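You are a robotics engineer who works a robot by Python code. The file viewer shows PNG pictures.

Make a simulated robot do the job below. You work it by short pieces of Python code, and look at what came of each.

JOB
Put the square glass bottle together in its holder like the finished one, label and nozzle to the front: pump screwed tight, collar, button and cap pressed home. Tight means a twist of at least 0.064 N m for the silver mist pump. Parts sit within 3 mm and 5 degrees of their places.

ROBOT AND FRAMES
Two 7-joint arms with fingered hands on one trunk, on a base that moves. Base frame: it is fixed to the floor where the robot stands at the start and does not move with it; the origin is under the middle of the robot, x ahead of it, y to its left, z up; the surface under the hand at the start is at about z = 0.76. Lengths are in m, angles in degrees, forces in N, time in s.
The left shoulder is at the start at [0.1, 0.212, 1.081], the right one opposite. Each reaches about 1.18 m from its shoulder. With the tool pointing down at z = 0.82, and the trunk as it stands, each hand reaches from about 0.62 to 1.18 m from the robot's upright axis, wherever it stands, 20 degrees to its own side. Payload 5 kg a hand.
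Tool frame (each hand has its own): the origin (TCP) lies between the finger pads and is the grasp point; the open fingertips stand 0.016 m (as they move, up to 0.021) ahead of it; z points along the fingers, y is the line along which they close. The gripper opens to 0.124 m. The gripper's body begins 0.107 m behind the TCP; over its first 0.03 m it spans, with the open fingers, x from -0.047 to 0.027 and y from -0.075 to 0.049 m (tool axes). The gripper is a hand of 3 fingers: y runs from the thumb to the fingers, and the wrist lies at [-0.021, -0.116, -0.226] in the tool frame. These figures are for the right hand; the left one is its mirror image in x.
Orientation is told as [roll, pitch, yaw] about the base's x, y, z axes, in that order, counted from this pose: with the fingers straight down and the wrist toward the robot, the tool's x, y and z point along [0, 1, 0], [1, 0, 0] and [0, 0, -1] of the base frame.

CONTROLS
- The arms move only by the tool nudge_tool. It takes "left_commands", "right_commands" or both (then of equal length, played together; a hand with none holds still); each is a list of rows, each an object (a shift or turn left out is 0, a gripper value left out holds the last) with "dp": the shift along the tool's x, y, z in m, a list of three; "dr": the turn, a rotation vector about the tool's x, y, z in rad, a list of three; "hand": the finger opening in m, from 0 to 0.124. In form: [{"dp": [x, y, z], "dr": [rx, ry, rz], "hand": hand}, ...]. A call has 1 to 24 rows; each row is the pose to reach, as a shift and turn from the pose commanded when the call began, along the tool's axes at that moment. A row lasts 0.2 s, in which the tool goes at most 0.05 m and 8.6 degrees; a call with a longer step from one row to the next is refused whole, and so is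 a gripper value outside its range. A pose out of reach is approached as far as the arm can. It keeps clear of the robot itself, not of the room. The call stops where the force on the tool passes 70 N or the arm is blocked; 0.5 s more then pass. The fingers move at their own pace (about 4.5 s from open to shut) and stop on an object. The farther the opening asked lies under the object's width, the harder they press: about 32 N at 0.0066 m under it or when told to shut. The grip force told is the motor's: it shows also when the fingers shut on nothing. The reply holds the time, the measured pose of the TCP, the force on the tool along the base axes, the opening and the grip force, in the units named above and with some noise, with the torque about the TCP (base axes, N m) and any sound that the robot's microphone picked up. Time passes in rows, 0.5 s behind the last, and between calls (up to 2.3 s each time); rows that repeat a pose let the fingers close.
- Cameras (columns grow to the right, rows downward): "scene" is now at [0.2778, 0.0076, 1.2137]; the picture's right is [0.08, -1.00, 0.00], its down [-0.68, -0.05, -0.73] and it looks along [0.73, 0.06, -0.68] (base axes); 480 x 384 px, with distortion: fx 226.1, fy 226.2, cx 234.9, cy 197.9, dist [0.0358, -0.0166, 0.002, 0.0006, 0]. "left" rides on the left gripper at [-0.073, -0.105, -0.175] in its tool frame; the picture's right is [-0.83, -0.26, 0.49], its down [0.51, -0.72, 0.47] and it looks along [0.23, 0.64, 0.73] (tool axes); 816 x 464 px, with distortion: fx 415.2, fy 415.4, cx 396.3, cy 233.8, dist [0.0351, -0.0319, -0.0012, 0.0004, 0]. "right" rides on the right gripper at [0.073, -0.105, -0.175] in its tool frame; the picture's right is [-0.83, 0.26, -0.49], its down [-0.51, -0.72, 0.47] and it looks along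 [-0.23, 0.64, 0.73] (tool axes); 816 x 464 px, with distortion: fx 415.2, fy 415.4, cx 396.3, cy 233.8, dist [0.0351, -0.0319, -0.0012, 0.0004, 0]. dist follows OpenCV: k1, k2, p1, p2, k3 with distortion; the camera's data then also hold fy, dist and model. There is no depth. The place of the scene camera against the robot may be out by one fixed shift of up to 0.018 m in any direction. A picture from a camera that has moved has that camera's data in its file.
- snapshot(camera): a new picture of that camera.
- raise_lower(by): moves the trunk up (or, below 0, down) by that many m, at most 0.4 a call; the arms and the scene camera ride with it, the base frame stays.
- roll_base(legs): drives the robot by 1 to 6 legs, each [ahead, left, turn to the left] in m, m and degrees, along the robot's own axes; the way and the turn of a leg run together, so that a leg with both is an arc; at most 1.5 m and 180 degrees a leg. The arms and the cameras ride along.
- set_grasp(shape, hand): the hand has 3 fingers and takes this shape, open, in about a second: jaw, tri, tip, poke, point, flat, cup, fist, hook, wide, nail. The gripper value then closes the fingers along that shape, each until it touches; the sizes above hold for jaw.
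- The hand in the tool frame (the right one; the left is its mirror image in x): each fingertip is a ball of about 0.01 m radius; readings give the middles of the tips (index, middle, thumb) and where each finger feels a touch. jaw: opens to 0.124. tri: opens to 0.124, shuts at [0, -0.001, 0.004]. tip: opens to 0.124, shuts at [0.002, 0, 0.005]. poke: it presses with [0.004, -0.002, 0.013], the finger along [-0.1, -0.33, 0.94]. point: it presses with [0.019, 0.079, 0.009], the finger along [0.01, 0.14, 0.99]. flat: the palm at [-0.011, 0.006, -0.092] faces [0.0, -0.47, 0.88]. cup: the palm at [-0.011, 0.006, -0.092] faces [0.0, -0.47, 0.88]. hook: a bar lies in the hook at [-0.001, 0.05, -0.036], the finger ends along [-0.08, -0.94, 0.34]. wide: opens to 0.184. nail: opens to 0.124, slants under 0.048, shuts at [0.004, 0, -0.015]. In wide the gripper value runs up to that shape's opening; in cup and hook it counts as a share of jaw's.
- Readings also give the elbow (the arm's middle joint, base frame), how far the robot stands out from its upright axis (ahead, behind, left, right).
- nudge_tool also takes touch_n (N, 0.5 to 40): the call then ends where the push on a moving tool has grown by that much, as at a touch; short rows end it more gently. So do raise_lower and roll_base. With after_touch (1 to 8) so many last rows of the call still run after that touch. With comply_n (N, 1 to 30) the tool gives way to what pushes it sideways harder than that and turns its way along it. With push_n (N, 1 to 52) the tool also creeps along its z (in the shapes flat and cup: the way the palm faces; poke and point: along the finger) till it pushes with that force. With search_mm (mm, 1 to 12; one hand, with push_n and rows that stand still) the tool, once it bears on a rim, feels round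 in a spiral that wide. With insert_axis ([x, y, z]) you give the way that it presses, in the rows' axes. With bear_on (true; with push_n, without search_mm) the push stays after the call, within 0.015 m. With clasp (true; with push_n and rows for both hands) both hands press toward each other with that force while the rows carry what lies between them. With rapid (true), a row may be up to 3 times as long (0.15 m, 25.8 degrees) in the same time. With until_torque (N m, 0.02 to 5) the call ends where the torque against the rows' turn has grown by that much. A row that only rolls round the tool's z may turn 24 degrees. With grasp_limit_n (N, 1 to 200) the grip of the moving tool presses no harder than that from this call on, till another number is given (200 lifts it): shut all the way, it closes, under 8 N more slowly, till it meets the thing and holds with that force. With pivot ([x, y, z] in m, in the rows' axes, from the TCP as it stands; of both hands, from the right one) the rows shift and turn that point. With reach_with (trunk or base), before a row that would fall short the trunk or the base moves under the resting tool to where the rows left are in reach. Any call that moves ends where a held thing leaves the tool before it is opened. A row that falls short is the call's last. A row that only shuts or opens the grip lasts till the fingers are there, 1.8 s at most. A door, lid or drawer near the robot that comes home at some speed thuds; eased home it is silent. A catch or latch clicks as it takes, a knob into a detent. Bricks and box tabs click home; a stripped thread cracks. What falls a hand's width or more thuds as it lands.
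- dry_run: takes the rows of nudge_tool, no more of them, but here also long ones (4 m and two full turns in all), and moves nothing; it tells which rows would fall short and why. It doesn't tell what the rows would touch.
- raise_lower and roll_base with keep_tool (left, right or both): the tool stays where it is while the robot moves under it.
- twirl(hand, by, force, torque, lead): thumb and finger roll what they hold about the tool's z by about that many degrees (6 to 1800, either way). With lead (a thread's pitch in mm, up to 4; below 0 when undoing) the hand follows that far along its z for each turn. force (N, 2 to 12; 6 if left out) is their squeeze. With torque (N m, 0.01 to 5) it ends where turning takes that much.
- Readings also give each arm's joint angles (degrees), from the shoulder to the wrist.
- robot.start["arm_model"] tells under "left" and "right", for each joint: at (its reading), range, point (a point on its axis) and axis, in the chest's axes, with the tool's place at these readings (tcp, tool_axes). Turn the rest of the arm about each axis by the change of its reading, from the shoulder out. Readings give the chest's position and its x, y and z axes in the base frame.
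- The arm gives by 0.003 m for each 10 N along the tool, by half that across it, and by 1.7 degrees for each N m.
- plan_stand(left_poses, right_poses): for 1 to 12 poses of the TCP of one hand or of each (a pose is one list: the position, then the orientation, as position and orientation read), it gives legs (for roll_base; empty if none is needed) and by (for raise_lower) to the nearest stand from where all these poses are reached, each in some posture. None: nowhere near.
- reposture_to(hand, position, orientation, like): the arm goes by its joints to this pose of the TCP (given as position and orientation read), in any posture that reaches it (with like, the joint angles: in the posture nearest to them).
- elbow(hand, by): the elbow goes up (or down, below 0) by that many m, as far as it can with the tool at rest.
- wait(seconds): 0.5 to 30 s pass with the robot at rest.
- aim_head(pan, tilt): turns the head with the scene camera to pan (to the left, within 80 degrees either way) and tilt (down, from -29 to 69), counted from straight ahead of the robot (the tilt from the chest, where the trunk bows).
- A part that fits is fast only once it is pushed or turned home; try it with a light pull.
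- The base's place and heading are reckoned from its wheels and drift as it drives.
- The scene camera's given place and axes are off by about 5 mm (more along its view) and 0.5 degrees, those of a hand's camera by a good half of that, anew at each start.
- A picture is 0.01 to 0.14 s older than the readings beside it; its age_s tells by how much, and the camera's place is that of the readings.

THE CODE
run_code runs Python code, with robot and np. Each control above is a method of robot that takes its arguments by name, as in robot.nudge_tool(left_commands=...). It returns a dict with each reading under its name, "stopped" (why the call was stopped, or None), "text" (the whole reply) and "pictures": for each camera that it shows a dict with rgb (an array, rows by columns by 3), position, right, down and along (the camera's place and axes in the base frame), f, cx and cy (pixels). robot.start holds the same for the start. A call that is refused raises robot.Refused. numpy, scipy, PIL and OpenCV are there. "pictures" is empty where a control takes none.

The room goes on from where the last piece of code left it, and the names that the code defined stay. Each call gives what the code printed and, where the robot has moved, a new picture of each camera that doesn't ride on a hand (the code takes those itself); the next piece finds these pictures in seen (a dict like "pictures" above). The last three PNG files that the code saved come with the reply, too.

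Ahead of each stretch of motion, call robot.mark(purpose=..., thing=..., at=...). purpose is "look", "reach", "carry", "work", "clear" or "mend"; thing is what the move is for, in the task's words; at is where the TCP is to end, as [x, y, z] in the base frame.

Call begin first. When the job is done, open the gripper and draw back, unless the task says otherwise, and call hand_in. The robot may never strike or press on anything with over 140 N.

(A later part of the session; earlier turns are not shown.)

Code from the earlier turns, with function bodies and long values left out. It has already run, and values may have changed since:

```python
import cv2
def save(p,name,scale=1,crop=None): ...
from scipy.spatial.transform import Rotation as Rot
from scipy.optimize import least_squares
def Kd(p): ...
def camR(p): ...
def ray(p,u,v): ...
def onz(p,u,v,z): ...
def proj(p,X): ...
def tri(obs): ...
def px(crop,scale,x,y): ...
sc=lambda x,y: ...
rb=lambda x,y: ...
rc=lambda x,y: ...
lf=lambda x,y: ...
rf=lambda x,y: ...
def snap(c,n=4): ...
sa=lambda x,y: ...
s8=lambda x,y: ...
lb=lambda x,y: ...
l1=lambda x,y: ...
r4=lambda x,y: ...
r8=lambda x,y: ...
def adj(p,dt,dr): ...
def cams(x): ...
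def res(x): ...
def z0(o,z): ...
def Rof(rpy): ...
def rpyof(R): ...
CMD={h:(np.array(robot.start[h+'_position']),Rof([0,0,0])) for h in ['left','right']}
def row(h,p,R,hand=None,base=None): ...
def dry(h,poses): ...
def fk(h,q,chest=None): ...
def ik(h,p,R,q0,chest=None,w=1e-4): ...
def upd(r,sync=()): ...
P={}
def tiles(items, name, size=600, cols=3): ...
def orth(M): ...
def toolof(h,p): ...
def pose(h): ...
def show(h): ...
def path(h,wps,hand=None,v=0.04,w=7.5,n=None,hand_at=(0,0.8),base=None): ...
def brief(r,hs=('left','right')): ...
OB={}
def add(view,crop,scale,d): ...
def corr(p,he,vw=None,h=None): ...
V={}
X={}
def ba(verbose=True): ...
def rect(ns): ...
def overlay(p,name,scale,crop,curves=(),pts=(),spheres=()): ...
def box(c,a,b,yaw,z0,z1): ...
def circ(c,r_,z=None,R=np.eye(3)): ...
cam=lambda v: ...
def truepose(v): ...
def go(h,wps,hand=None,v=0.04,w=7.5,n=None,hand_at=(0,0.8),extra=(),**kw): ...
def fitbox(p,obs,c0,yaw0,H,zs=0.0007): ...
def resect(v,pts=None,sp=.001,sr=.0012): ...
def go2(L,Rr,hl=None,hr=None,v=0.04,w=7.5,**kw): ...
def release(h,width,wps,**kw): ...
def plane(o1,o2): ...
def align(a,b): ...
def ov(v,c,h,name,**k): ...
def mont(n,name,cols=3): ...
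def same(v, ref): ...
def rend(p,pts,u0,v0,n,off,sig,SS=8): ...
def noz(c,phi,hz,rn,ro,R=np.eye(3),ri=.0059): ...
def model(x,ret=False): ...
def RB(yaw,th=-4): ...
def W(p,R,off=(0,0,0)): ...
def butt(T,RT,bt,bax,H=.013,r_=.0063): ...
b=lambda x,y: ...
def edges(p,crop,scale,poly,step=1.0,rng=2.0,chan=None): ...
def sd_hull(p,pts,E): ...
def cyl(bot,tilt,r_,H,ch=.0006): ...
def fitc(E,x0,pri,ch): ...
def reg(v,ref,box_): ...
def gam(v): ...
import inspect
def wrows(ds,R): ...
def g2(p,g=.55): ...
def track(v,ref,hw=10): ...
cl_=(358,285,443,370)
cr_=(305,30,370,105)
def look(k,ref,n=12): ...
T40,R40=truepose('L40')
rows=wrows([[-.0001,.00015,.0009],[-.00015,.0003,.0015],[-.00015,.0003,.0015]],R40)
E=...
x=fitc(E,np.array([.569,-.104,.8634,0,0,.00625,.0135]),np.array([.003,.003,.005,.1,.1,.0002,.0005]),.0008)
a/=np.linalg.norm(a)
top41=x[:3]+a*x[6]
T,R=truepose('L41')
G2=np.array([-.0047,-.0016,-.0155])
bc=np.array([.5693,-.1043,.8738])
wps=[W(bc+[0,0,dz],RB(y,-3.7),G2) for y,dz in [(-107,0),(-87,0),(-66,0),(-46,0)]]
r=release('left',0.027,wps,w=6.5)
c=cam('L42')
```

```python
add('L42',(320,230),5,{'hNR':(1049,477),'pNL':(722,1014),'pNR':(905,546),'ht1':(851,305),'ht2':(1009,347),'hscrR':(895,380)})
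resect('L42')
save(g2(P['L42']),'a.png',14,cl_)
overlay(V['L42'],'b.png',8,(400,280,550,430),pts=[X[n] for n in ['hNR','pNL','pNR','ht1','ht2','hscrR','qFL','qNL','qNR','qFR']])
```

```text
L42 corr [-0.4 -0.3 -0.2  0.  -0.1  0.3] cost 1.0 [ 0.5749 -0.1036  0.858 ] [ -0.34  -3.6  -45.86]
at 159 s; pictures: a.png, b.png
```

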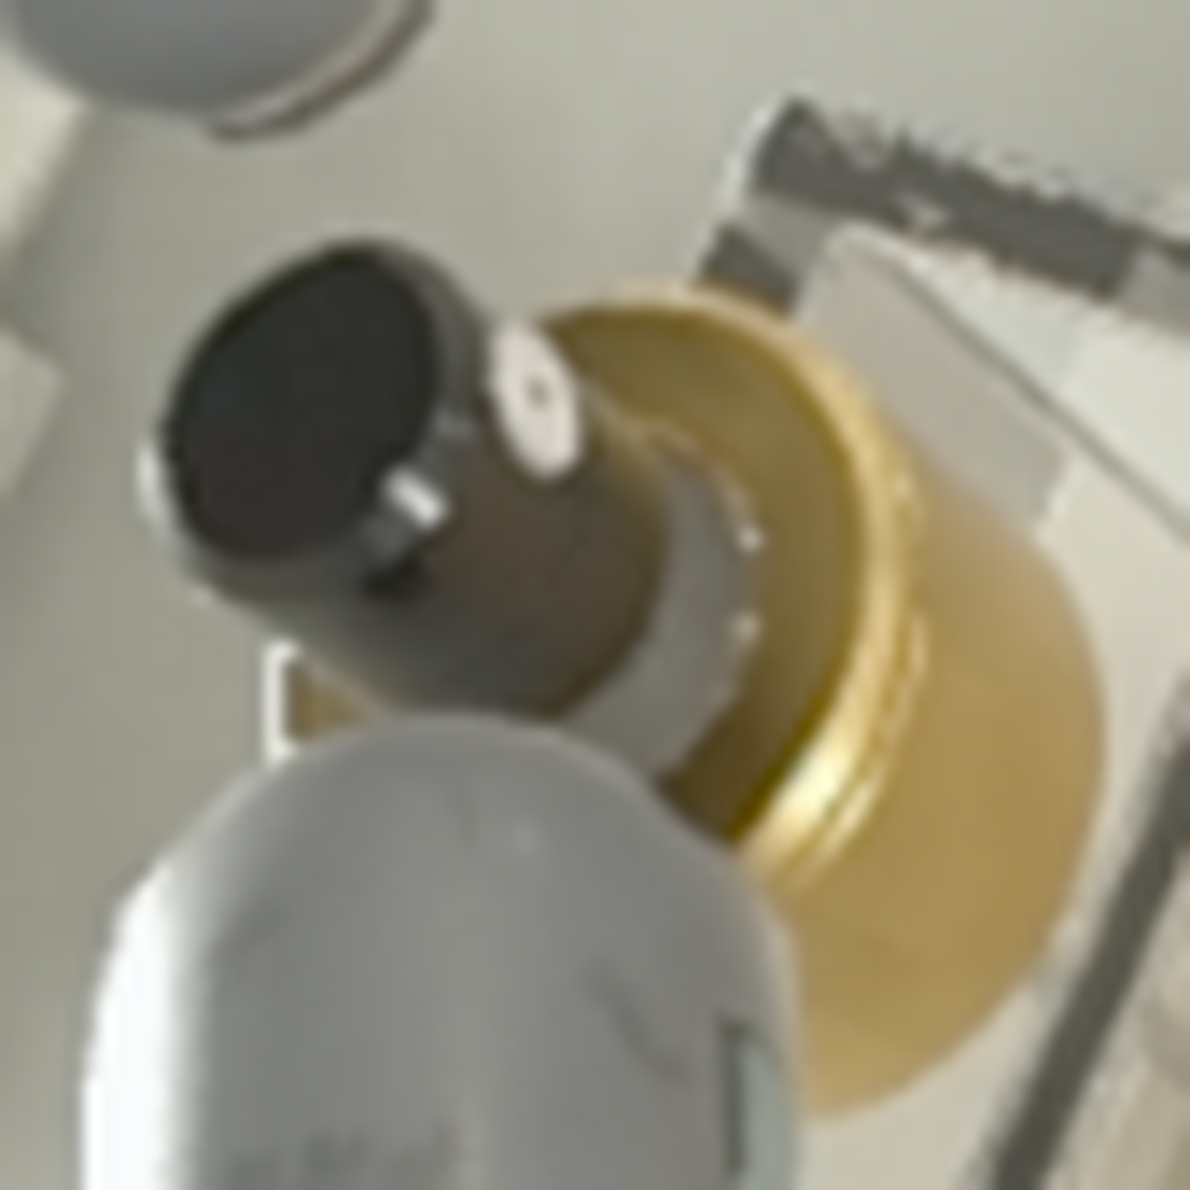

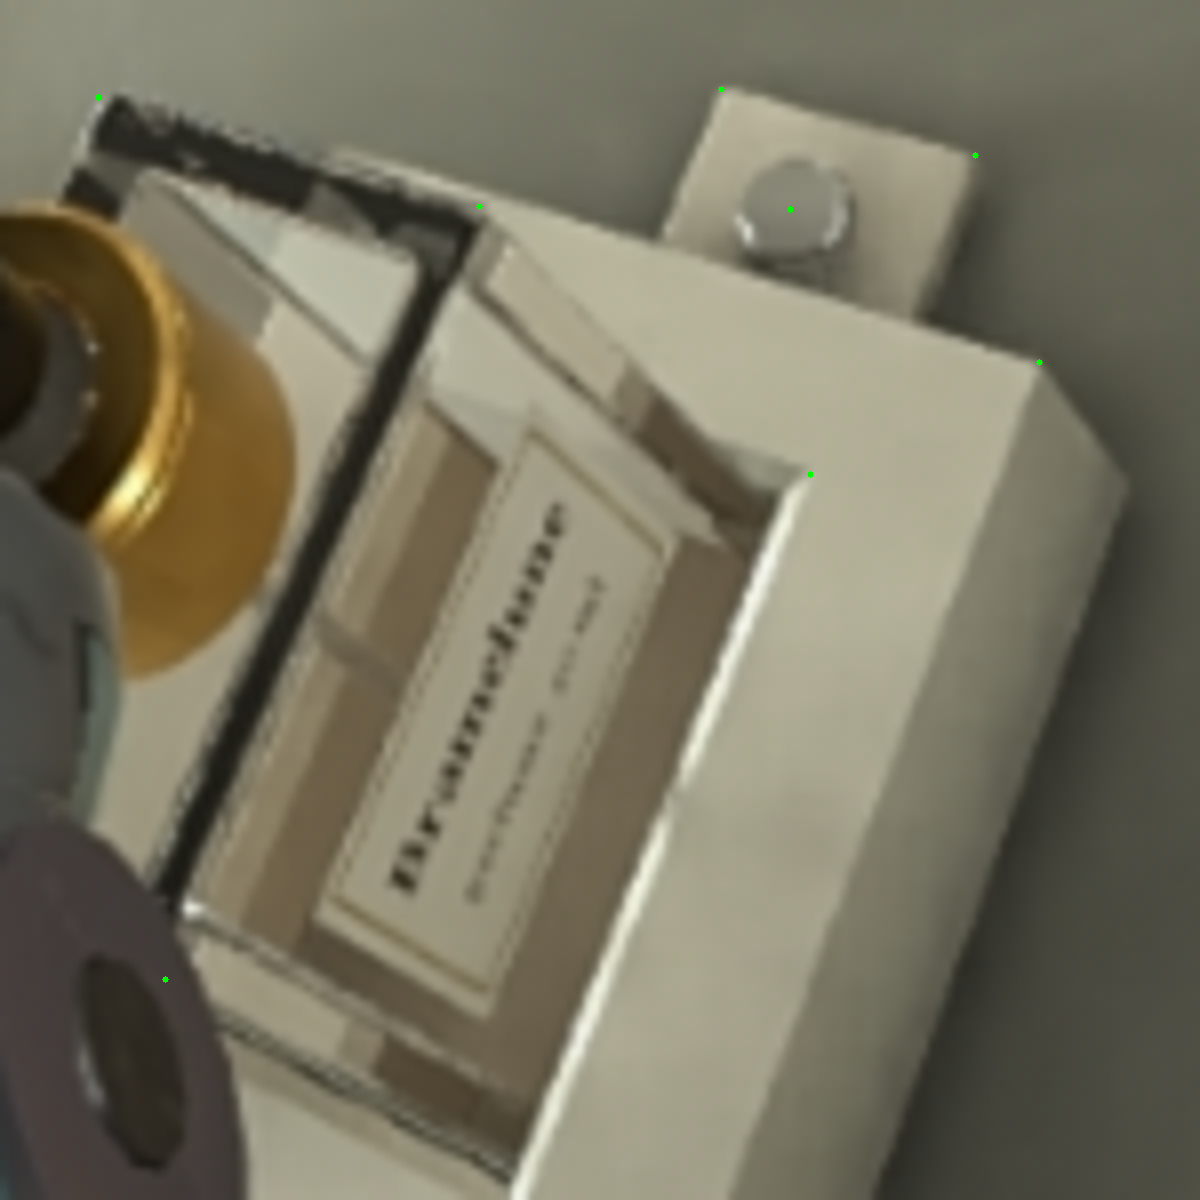

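```python
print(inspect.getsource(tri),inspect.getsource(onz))
def yawline(v,crop,sc,poly,z,**k):
    e=edges(P[v],crop,sc,poly,**k);Q=np.array([onz(V[v],*q,z) if False else _onz(V[v],q,z) for q in e])
    c=np.polyfit(Q[:,1],Q[:,0],1);res=Q[:,0]-np.polyval(c,Q[:,1]);k_=np.abs(res)<2*res.std();c=np.polyfit(Q[k_,1],Q[k_,0],1)
    return round(-np.degrees(np.arctan(c[0])),2),round(np.polyval(c,-.1042),4),round(res.std()*1e3,2)
def _onz(p,q,z):
    s=least_squares(lambda w:(proj(p,np.r_[w,z])[0]-q),[.57,-.1],x_scale=.001);return np.r_[s.x,z]
o=(400,280)
print('band inner',yawline('L42',o,8,[(410,285),(165,840)],.8396,rng=1.5))
print('band outer',yawline('L42',o,8,[(445,290),(190,865)],.8396,rng=1.5))
print('label bottom',yawline('L42',o,8,[(672,555),(492,1010)],.80,rng=1.2))
print('pocket',yawline('L42',o,8,[(775,510),(515,1175)],.785,rng=1.2))
print('holder',yawline('L42',o,8,[(1025,400),(740,1170)],.7863,rng=1.2))
E={'L42':np.r_[edges(P['L42'],cl_[:2],14,[(260,625),(200,585),(175,540)],rng=1.5),edges(P['L42'],cl_[:2],14,[(160,410),(195,335),(265,270),(345,238),(405,245),(460,285)],rng=1.5),edges(P['L42'],cl_[:2],14,[(668,490),(668,550),(648,625),(605,680),(560,712)],rng=1.5)],
   'R42':edges(P['R42'],cr_[:2],16,[(440,595),(398,530),(395,470),(450,345),(515,235),(585,207),(660,228),(725,280),(762,350),(762,425),(700,535),(640,635),(580,665),(505,645),(440,595)],rng=1.5)}
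x=fitc(E,np.array([.569,-.104,.8634,0,0,.00625,.0135]),np.array([.003,.003,.005,.1,.1,.0002,.0005]),.001)
a=np.r_[x[3:5],1];a/=np.linalg.norm(a);top42=x[:3]+a*x[6];print('top',np.round(top42*1e3,2));x42=x
def tri2(d):
    s=least_squares(lambda w:np.concatenate([proj(V[v],w)[0]-q for v,q in d.items()]),[.57,-.1,.87],x_scale=.001);return s.x,s.fun
nzp,res=tri2({'L42':np.array(px(cl_[:2],14,538,395)),'R42':np.array(px(cr_[:2],16,582,470))})
c=x[:3]+a*((nzp-x[:3])@a);d=nzp-c;print('nozzle',nzp,res,'r',np.linalg.norm(d),'az',np.degrees(np.arctan2(d[1],d[0])),'hz',(top42-nzp)@a)
T,R=truepose('L42');print('in tool',R.T@(top42-a*.0026-T))
for v,c,s,n in [('L42',cl_,14,'a.png'),('R42',cr_,16,'b.png')]:
    overlay(gam(v),n,s,c,curves=[cyl(x[:3],x[3:5],x[5],x[6],.001)],pts=[nzp])
```

```text
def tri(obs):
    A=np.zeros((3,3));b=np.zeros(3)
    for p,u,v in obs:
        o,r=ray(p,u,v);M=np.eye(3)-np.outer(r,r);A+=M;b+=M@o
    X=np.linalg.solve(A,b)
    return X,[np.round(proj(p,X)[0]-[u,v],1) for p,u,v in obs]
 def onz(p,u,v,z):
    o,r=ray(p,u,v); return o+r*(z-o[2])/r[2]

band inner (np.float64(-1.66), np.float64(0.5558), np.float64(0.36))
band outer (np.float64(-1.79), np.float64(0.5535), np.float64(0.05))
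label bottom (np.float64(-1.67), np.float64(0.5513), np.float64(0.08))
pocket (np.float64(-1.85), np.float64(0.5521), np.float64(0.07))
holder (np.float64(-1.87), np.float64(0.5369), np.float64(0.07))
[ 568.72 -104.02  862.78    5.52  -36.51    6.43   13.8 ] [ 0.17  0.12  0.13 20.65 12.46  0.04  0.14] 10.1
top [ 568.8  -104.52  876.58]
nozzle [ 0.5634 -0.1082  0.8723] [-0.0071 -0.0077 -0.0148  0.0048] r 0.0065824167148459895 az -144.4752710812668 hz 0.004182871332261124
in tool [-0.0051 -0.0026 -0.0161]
at 159 s; pictures: a.png, b.png
```

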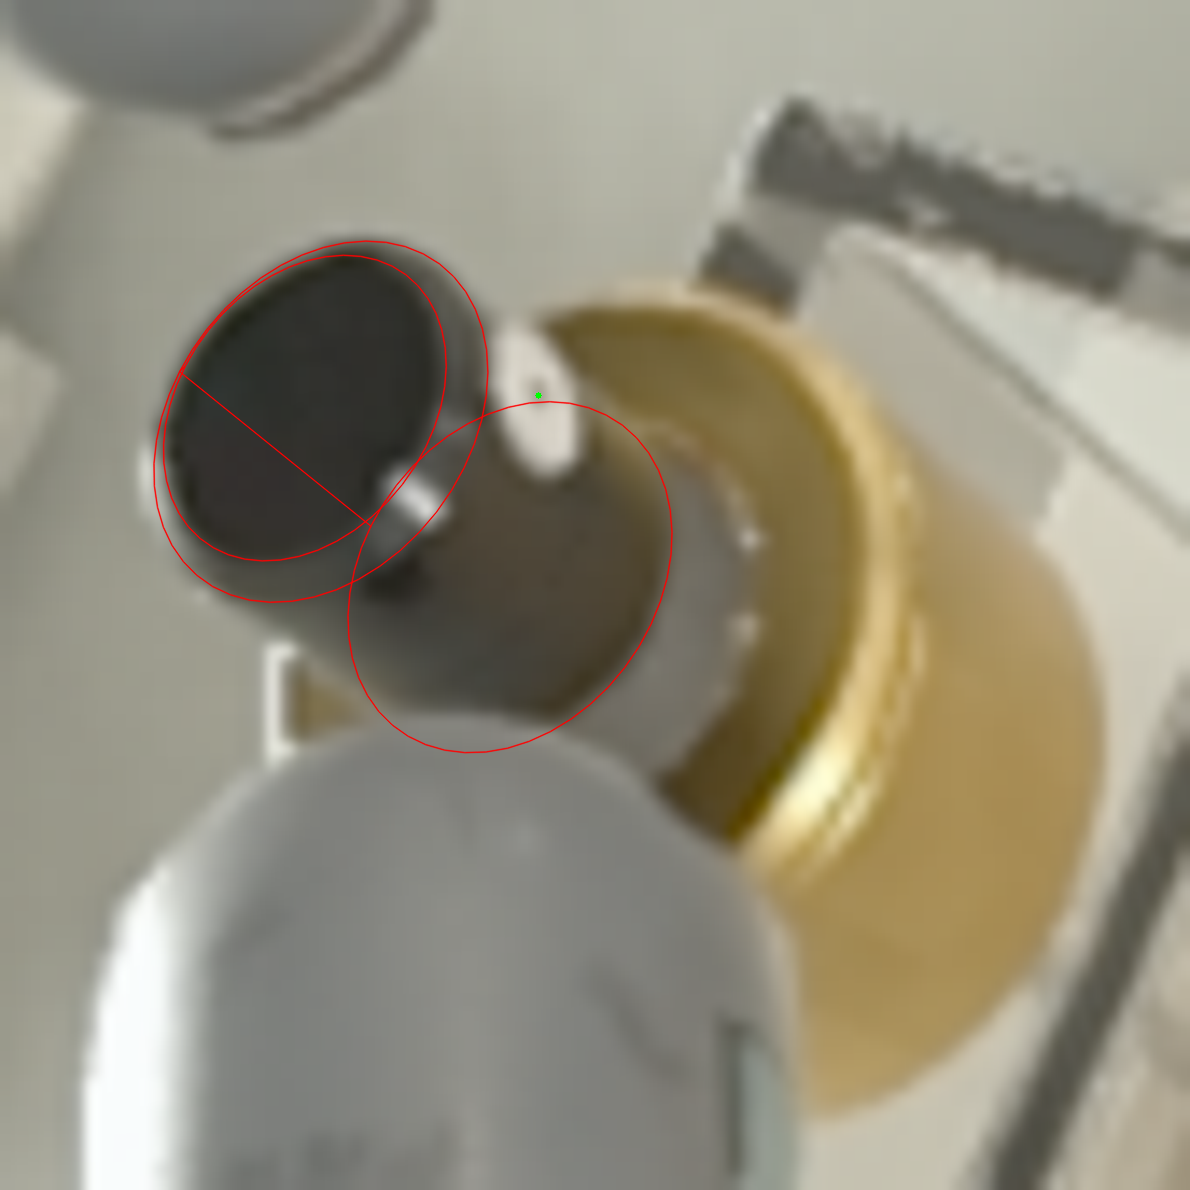

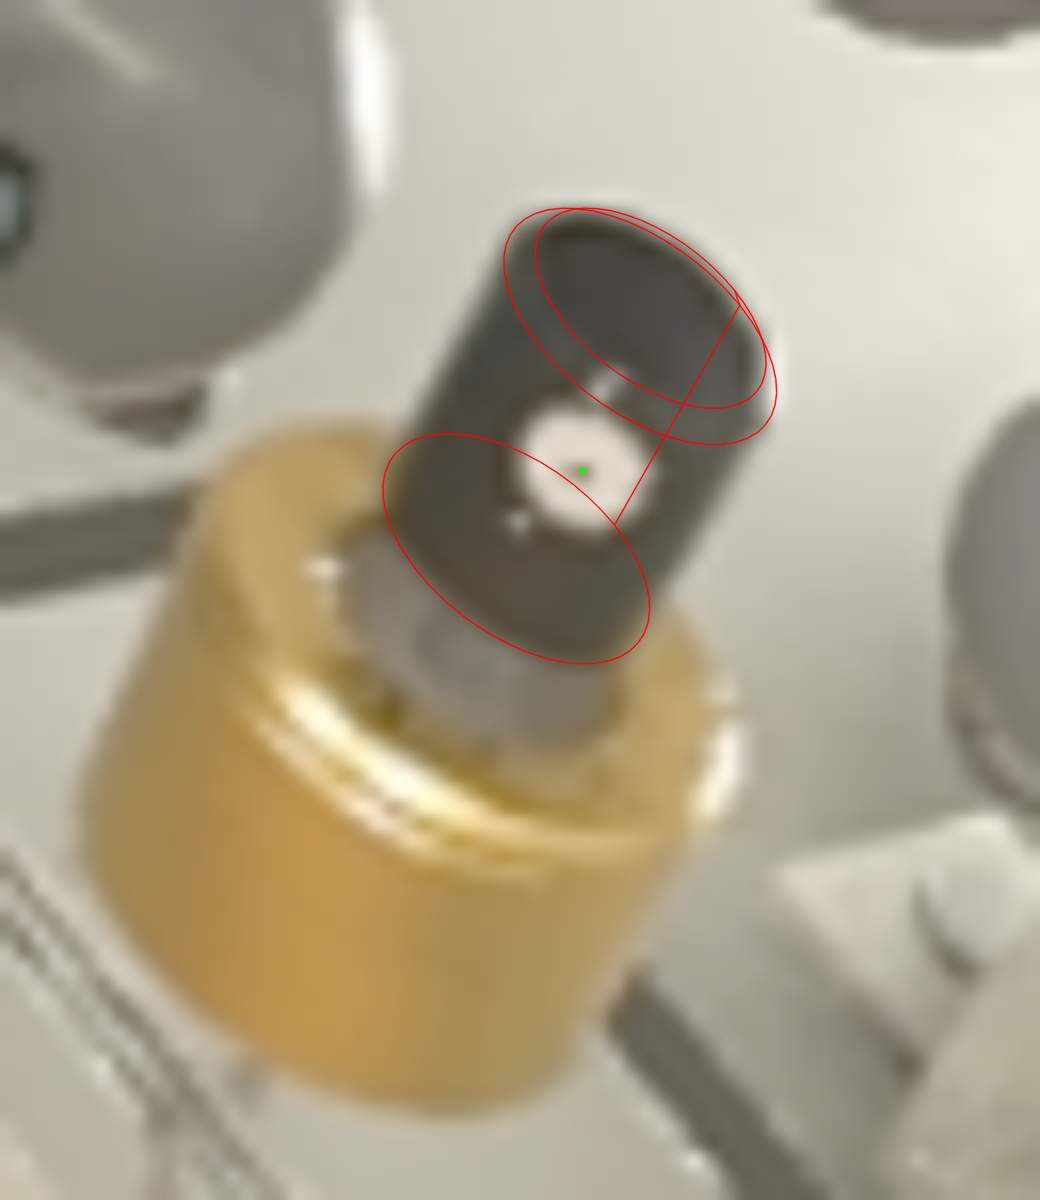

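```python
T42,R42=truepose('L42')
d=[-.0006,-.0010,.0004]
robot.mark(purpose='reach',thing='button',at=[float(v) for v in T42+R42@d])
rows=[{'dp':d,'hand':0.02},{'dp':d,'hand':0.0},{'dp':d},{'dp':d}]
r=robot.nudge_tool(left_commands=rows,grasp_limit_n=11);upd(r);brief(r,['left'])
look('43','42')
save(g2(P['L43']),'a.png',14,cl_);save(g2(P['R43']),'b.png',16,cr_)
```

```text
t: 161.0
left_position: [0.5744, -0.102, 0.8576]
left_orientation: [-0.2, -3.5, -45.8]
left_force: [0.8, -0.6, -0.3]
left_mean force: [0.19, -0.18, -0.01]
left_moment: [0.0, 0.01, -0.01]
left_width: 0.0067
left_grip_force: 10.8
left_shape: nail
left_fingertips: [[-0.0067, 0.0108, -0.0153], [0.0127, -0.0049, -0.0673], [-0.0029, -0.0162, -0.017]]
left_touch: [[-0.006, 0.0043, -0.0153], -, [-0.0044, -0.008, -0.0155]]
left_joint angles: [124.6, 32.2, -88.4, 113.1, 63.2, -58.6, 42.0]
left_elbow: [0.3976, 0.4356, 1.069]
left joints allow a turn about the tool's z of: [200.0, -130.0]
hNR [-14.29   5.6 ]
pNR fail
hscrR fail
ht1 fail
ht2 fail
pNL fail
L43 corr [-5.6 -8.  -0.1 -0.8  0.6  0.1] cost 49.6 [ 0.5683 -0.1092  0.8576] [ -0.27  -3.58 -45.85]
shift [-0.3905 -0.287 ]
bottle px [-0.81 -0.55] [-1.25 -0.43]
at 161 s; pictures: scene, a.png, b.png
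```

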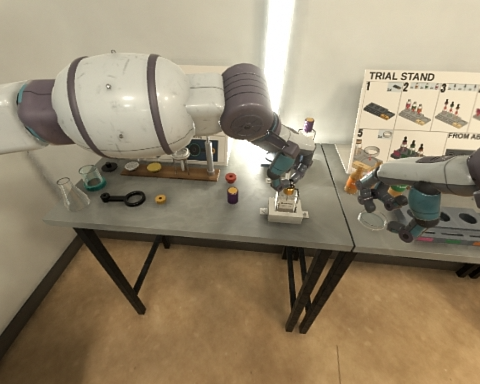

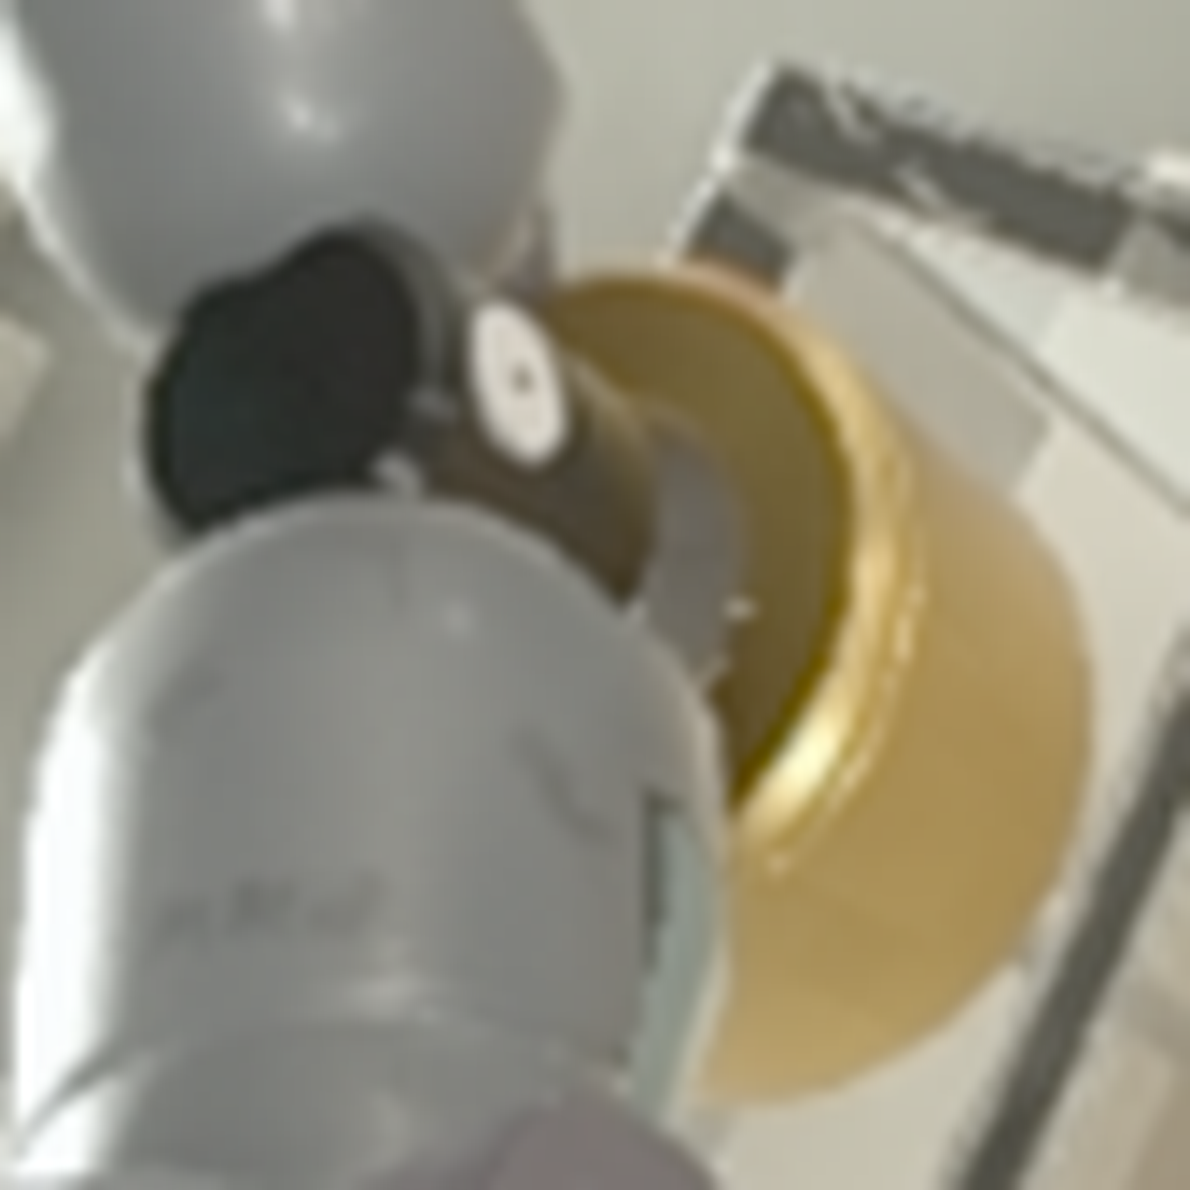

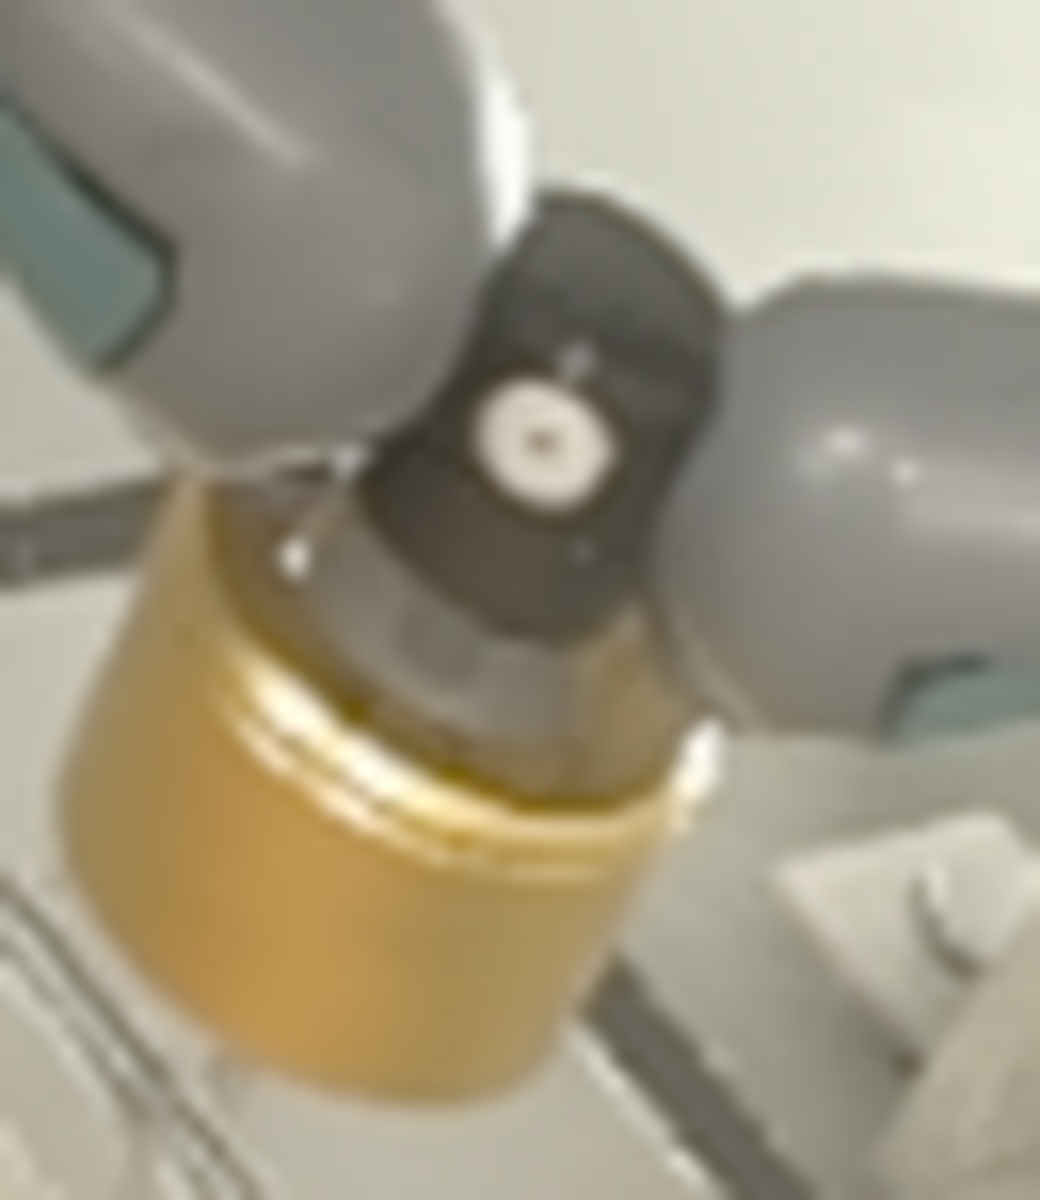

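```python
def track(v,ref,hw=8,sr=7):
    A=np.asarray(P[ref]['rgb'],np.float32).mean(2);B=np.asarray(P[v]['rgb'],np.float32).mean(2)
    for n in OB:
        OB[n].pop(v,None)
        if ref in OB[n] and n in X:
            x,y=OB[n][ref];xi,yi=int(round(x)),int(round(y))
            if yi+hw+sr>=464 or xi+hw+sr>=816: continue
            up=lambda I:cv2.resize(I,None,fx=8,fy=8,interpolation=cv2.INTER_CUBIC)
            m=cv2.matchTemplate(up(B[yi-hw-sr:yi+hw+sr,xi-hw-sr:xi+hw+sr]),up(A[yi-hw:yi+hw,xi-hw:xi+hw]),cv2.TM_CCOEFF_NORMED)
            _,s,_,l=cv2.minMaxLoc(m);d=np.array(l)/8-sr
            if s>.9: OB[n][v]=(x+d[0],y+d[1])
            print(n,d,round(s,2),end='; ')
    print()
track('L43','L42');resect('L43')
nz43,res=tri2({'L43':np.array(px(cl_[:2],14,522,379)),'R43':np.array(px(cr_[:2],16,542,441))});print(nz43,res,'moved',np.round((nz43-nzp)*1e3,2))
E={'L43':np.r_[edges(P['L43'],cl_[:2],14,[(175,535),(148,470),(145,400),(175,345)],rng=1.5),edges(P['L43'],cl_[:2],14,[(300,235),(355,215),(410,235),(445,275)],rng=1.5),edges(P['L43'],cl_[:2],14,[(655,460),(657,520),(640,580),(625,605)],rng=1.5)],
   'R43':np.r_[edges(P['R43'],cr_[:2],16,[(535,190),(580,190),(640,215),(695,262),(725,310)],rng=1.5),edges(P['R43'],cr_[:2],16,[(630,580),(595,625),(545,645),(470,622),(400,565),(358,505),(365,465)],rng=1.5)]}
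x=fitc(E,np.r_[x42[:3]+nz43-nzp,x42[3:]],np.array([.003,.003,.005,.1,.1,.00003,.00003]),.001)
def nozaz(x,nz):
    a=np.r_[x[3:5],1];a/=np.linalg.norm(a);top=x[:3]+a*x[6]
    c=x[:3]+a*((nz-x[:3])@a);d=nz-c;az=np.degrees(np.arctan2(d[1],d[0]))%360-360
    print('top',np.round(top*1e3,2),'r',round(np.linalg.norm(d)*1e3,2),'az',round(az,1),'hz',round((top-nz)@a*1e3,2));return top,az
top43,az43=nozaz(x,nz43);x43=x
T,R=truepose('L43');print('foot in tool',R.T@(x[:3]-T),'top',R.T@(top43-T))
for k,pl_,pr_ in [('42',[(940,460),(1030,530),(1085,620),(1105,730),(1085,860),(1030,980),(945,1075),(840,1125)],[(400,430),(320,420),(225,470),(150,620),(85,780),(95,880),(180,1000),(300,1085),(430,1118),(530,1100),(590,1030),(680,860)]),
                  ('43',[(930,440),(1020,510),(1075,600),(1095,710),(1075,840),(1020,960),(935,1050),(830,1100),(740,1108)],[(170,500),(120,620),(60,780),(70,880),(155,1000),(275,1085),(405,1118),(505,1100),(565,1030),(655,860)])]:
    xc=fitc({'L'+k:edges(P['L'+k],cl_[:2],14,pl_,chan=[.5,.3,-.8]),'R'+k:edges(P['R'+k],cr_[:2],16,pr_,chan=[.5,.3,-.8])},np.array([.569,-.104,.8405,0,0,.01265,.0177]),np.array([.003,.003,.001,.01,.01,.0002,.0005]),.001)
```

```text
hNR [-1.75 -3.  ] 1.0; pNR [-1.5  -2.75] 0.98; hscrR [-1.5  -2.75] 0.95; ht1 [-1.5   -2.375] 0.99; ht2 [-1.5   -2.625] 0.99; pNL [-1.5  -3.25] 0.96; 
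L43 corr [-0.3 -1.2 -0.4  0.1  0.1 -0. ] cost 1.6 [ 0.5736 -0.1025  0.8573] [ -0.21  -3.56 -45.86]
[ 0.5618 -0.1072  0.873 ] [ 0.006   0.0063  0.0124 -0.0041] moved [-1.6   1.01  0.74]
[ 567.68 -103.55  863.26  -26.42   -9.52    6.42   13.8 ] [ 0.17  0.17  0.13 26.1  18.5   0.03  0.03] 10.2
top [ 567.32 -103.68  877.06] r 6.62 az -147.7 hz 3.85
foot in tool [-0.005  -0.003  -0.0061] top [-0.0054 -0.0023 -0.0199]
[ 568.8  -104.08  841.04   -2.72    7.29   12.48   17.75] [0.11 0.07 0.14 9.03 9.25 0.06 0.21] 9.0
[ 567.88 -103.64  841.04    1.13   11.09   12.48   17.7 ] [ 0.11  0.07  0.15  9.02 11.58  0.06  0.5 ] 14.1
at 161 s; pictures: none, as the robot has not moved
```

```python
CMD['left']=truepose('L43');T43,R43=CMD['left']
G3=np.array([-.0053,-.0025,-.016]);g0=T43+R43@G3;g1=np.array([.5688,-.1040,g0[2]-.0004])
Rz=lambda a:Rot.from_euler('z',a,degrees=True).as_matrix()
wps=[W(g0+(g1-g0)*min(1,f*1.5),Rz(-35*f)@R43,G3) for f in (1/3,2/3,1)]
robot.mark(purpose='work',thing='button',at=wps[-1][:3])
r=go('left',wps,w=4.5,extra=[None,None])
P['L44']=snap('left',12);P['R44']=snap('right',12);same('R44','R22')
save(g2(P['L44']),'a.png',14,cl_);save(g2(P['R44']),'b.png',16,cr_)
c=cam('L44')
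overlay(c,'c.png',5,(320,230,570,464))
for n in ['hNL','hNR','hFL','hFR','pNL','pNR','pFL','pFR','ht1','ht2','ht3','ht4','hscrL','hscrR']: print(n,np.round((proj(c,X[n])[0]-[320,230]+.5)*5))
```

```text
t: 163.5
left_position: [0.5747, -0.1053, 0.8575]
left_orientation: [-0.2, -3.6, -81.0]
left_force: [-0.6, 0.7, 0.9]
left_mean force: [-0.65, 0.07, 0.69]
left_moment: [0.0, -0.02, 0.02]
left_width: 0.0067
left_grip_force: 11.3
left_shape: nail
left_fingertips: [[-0.0054, 0.0107, -0.0135], [0.0127, -0.0041, -0.0697], [-0.0029, -0.0162, -0.017]]
left_touch: [[-0.0059, 0.005, -0.0149], -, [-0.0043, -0.0082, -0.0147]]
left_joint angles: [122.1, 31.2, -85.1, 102.1, 95.6, -53.6, -13.0]
left_elbow: [0.3956, 0.4277, 1.0507]
left joints allow a turn about the tool's z of: [160.0, -170.0]
left pose [ 0.5758 -0.1055  0.857 ] [ -0.19  -3.65 -80.95]
shift [-0.2715 -0.2446]
hNL [1041. 1012.]
hNR [866. 315.]
hFL [ 496. 1123.]
hFR [433. 456.]
pNL [890. 906.]
pNR [791. 439.]
pFL [587. 974.]
pFR [531. 516.]
ht1 [610. 344.]
ht2 [757. 293.]
ht3 [ 766. 1343.]
ht4 [ 976. 1306.]
hscrL [ 840. 1219.]
hscrR [684. 369.]
at 164 s; pictures: scene, a.png, b.png, c.png
```

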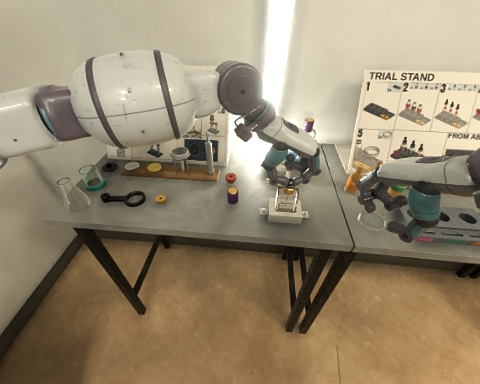

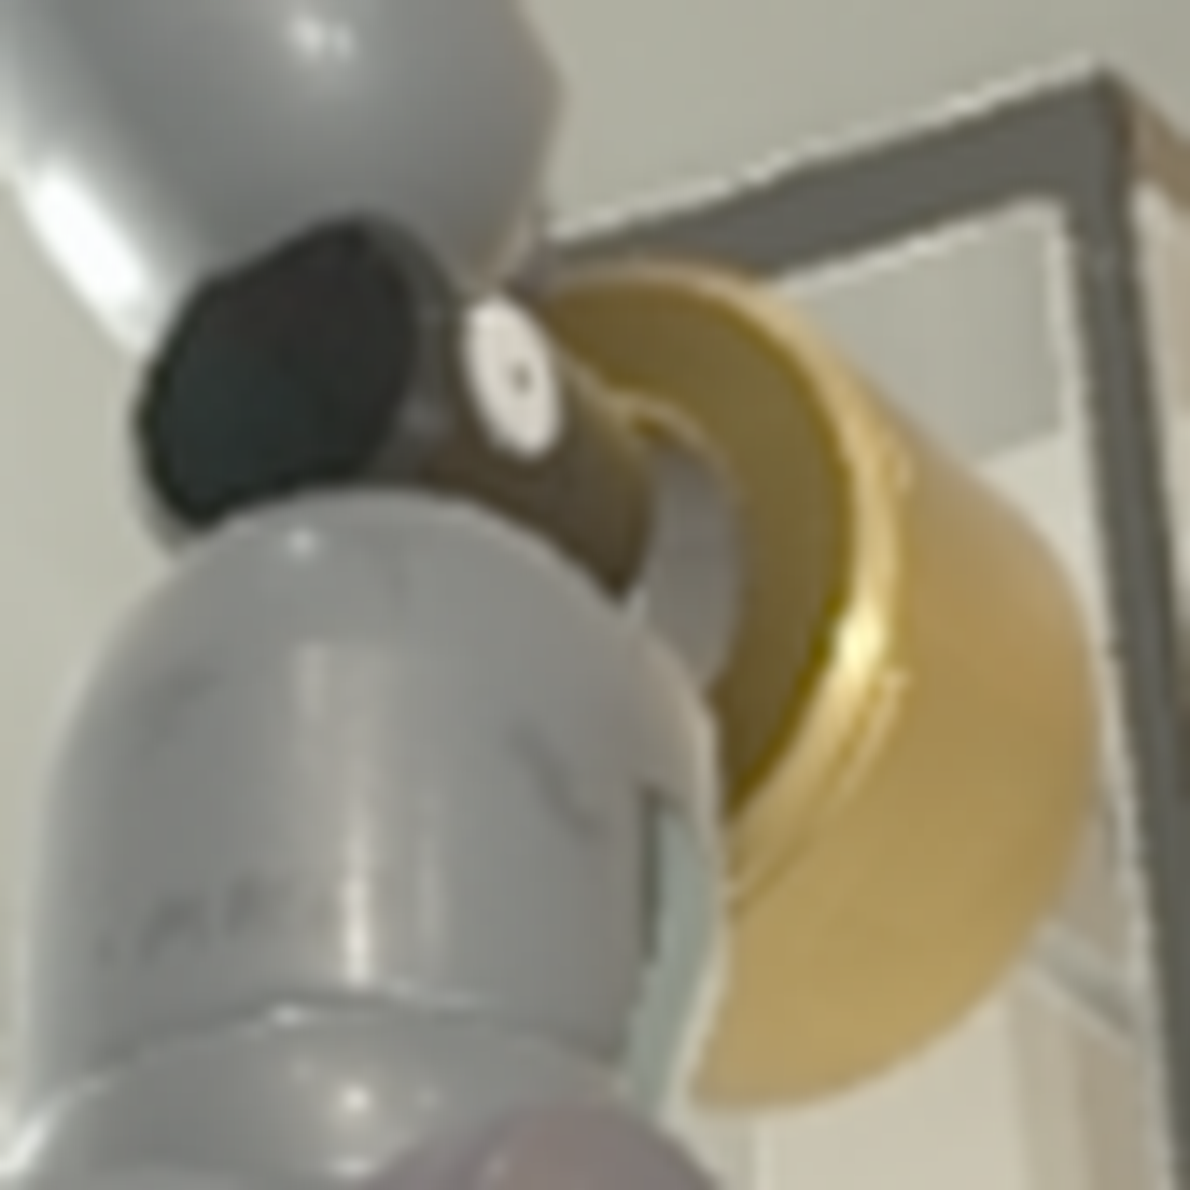

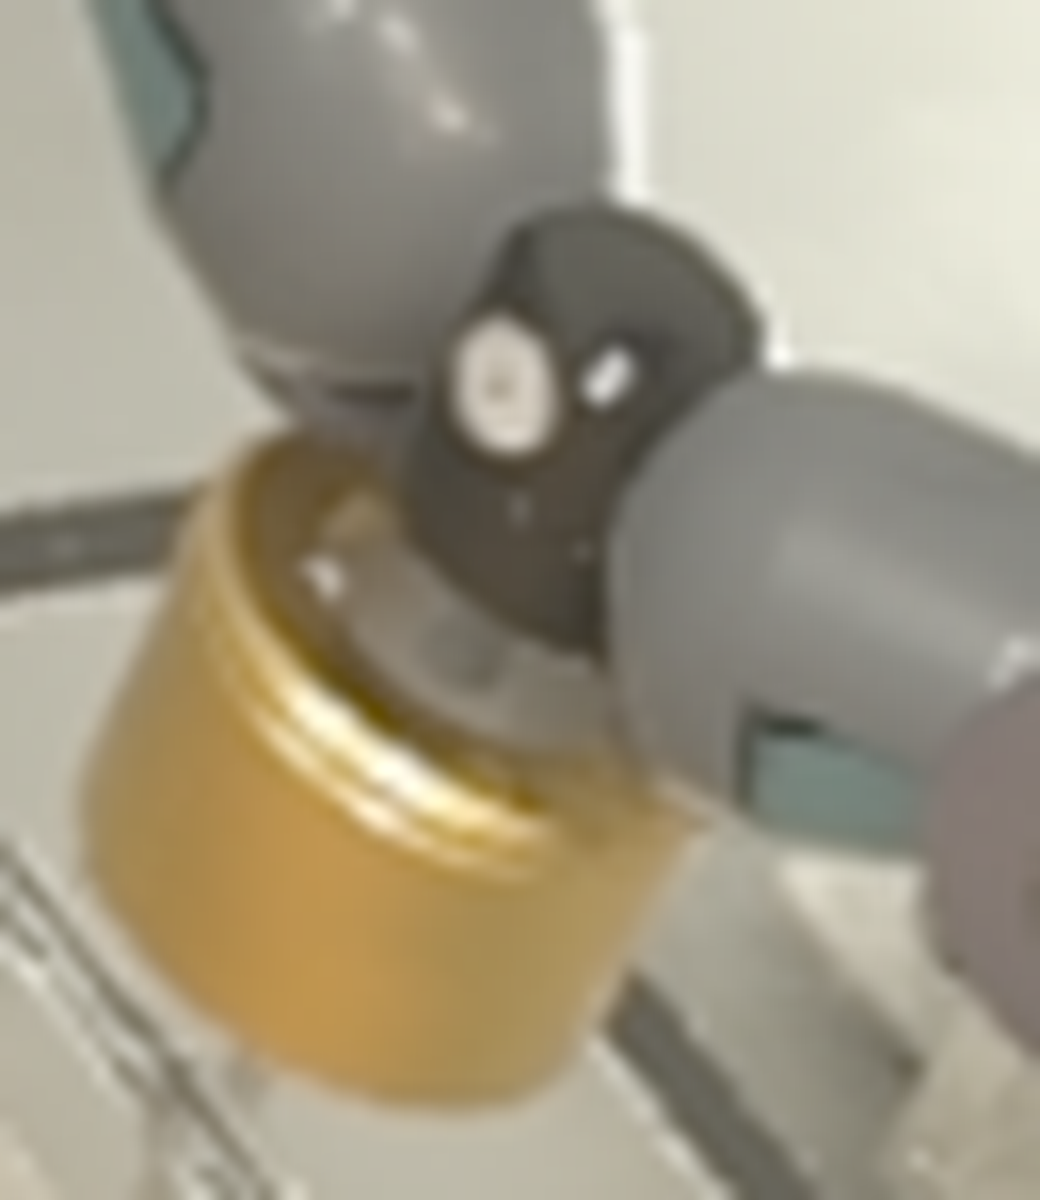

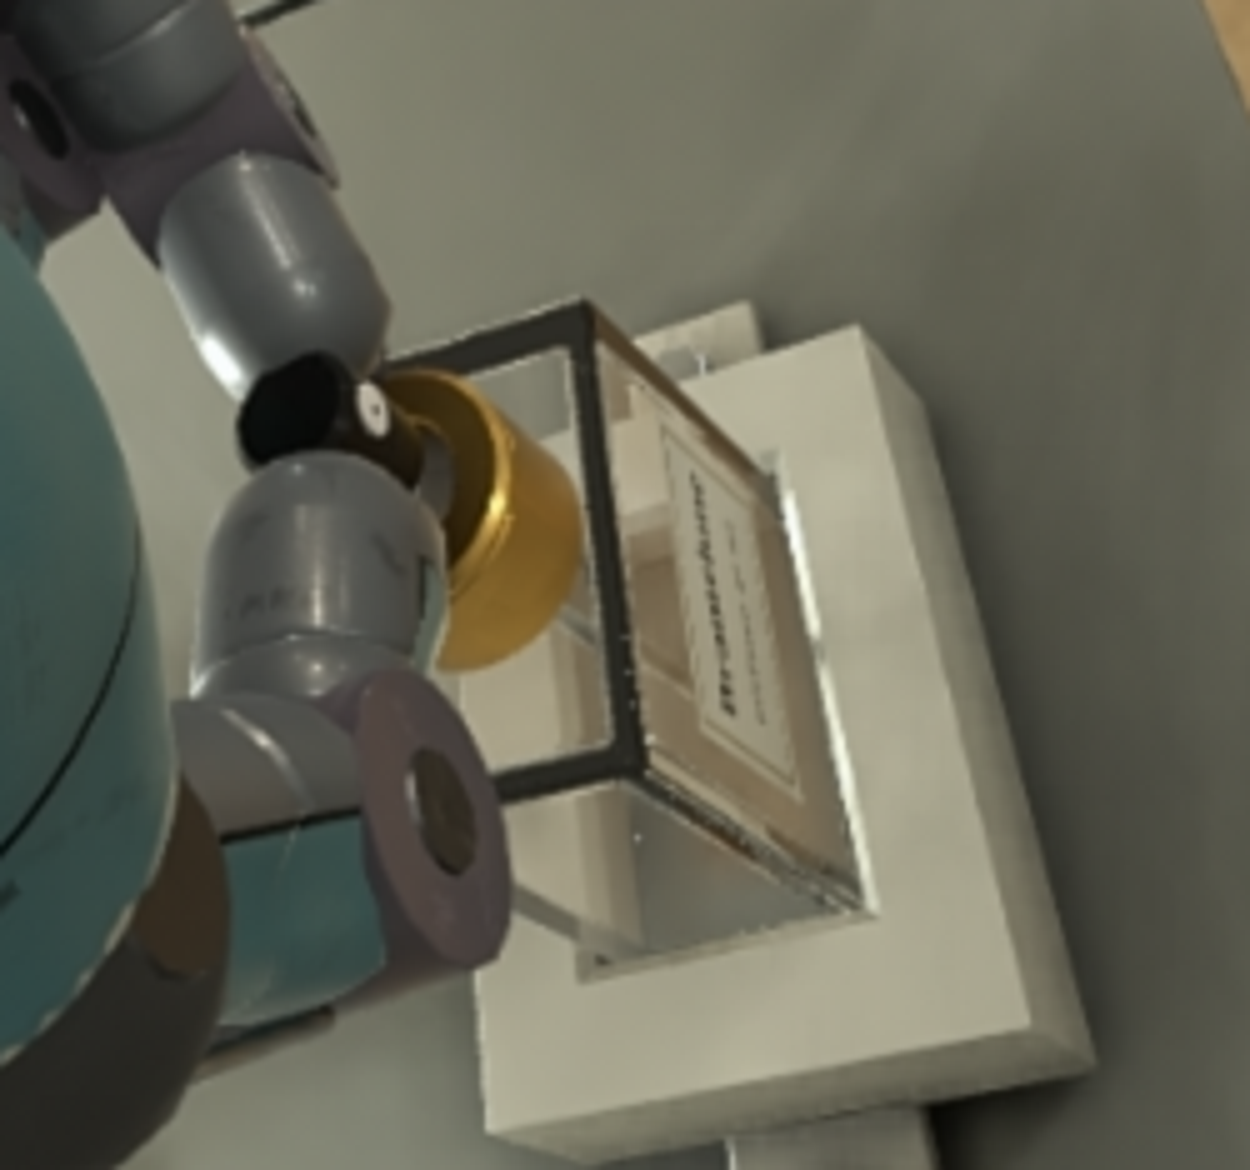

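```python
add('L44',(320,230),5,{'hNL':(1030,1024),'hNR':(858,324),'hFL':(487,1133),'pNL':(879,916),'pNR':(783,448),'pFL':(578,983),'ht2':(750,301)})
resect('L44')
nz44,res=tri2({'L44':np.array(px(cl_[:2],14,518,376)),'R44':np.array(px(cr_[:2],16,499,383))});print(nz44,res)
E={'L44':np.r_[edges(P['L44'],cl_[:2],14,[(170,535),(140,470),(135,405),(165,345)],rng=1.5),edges(P['L44'],cl_[:2],14,[(295,232),(350,212),(405,228),(445,275)],rng=1.5),edges(P['L44'],cl_[:2],14,[(655,460),(655,520),(640,575),(625,602)],rng=1.5)],
   'R44':np.r_[edges(P['R44'],cr_[:2],16,[(490,280),(525,225),(580,203),(650,215),(715,255),(755,310),(762,355)],rng=1.5),edges(P['R44'],cr_[:2],16,[(590,657),(540,650),(475,615),(425,560),(405,500),(415,440)],rng=1.5)]}
x=fitc(E,x42,np.array([.003,.003,.005,.1,.1,.00003,.00003]),.001)
top44,az44=nozaz(x,nz44);x44=x
T,R=truepose('L44');print('foot in tool',R.T@(x[:3]-T),'top',R.T@(top44-T))
xc=fitc({'L44':edges(P['L44'],cl_[:2],14,[(930,440),(1020,510),(1075,600),(1098,710),(1078,840),(1020,960),(935,1055),(830,1105),(740,1112)],chan=[.5,.3,-.8]),'R44':edges(P['R44'],cr_[:2],16,[(200,500),(150,620),(85,780),(95,880),(180,1000),(300,1085),(430,1118),(530,1100),(590,1030),(680,860)],chan=[.5,.3,-.8])},np.array([.569,-.104,.8405,0,0,.01265,.0177]),np.array([.003,.003,.001,.01,.01,.0002,.0005]),.001)
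print('bottle yaw',yawline('L44',(320,230),5,[(572,370),(611,730)],.8396,rng=1.5),yawline('L44',(320,230),5,[(598,370),(643,740)],.8396,rng=1.5),'holder',yawline('L44',(320,230),5,[(866,360),(1022,990)],.7863,rng=1.5))
for v,c,s,n in [('L44',cl_,14,'a.png'),('R44',cr_,16,'b.png')]:
    overlay(gam(v),n,s,c,curves=[cyl(x[:3],x[3:5],x[5],x[6],.001),noz(top44,-181.8,.0041,.00268,.0066,R=align(np.array([1e-7,0,1.]),(top44-x[:3])/x[6]))[:24]],pts=[nz44])
```

```text
L44 corr [-1.3 -0.8  0.2 -0.2  0.2  0.4] cost 1.9 [ 0.5744 -0.1063  0.8572] [ -0.2   -3.66 -80.93]
[ 0.5624 -0.1037  0.8727] [-0.0569 -0.0208 -0.0856  0.0265]
[ 569.18 -104.1   862.92    3.81  -15.68    6.42   13.8 ] [ 0.24  0.29  0.11 23.04 29.66  0.03  0.03] 17.1
top [ 569.23 -104.31  876.72] r 6.87 az -184.7 hz 4.02
foot in tool [-0.0048 -0.0027 -0.0059] top [-0.0049 -0.0015 -0.0196]
[ 569.17 -103.97  840.65    8.37   12.87   12.57   17.7 ] [ 0.08  0.09  0.13 10.93 11.8   0.05  0.5 ] 17.0
bottle yaw (np.float64(-2.99), np.float64(0.5562), np.float64(0.09)) (np.float64(-3.02), np.float64(0.5533), np.float64(0.09)) holder (np.float64(-1.74), np.float64(0.5369), np.float64(0.08))
at 164 s; pictures: a.png, b.png
```

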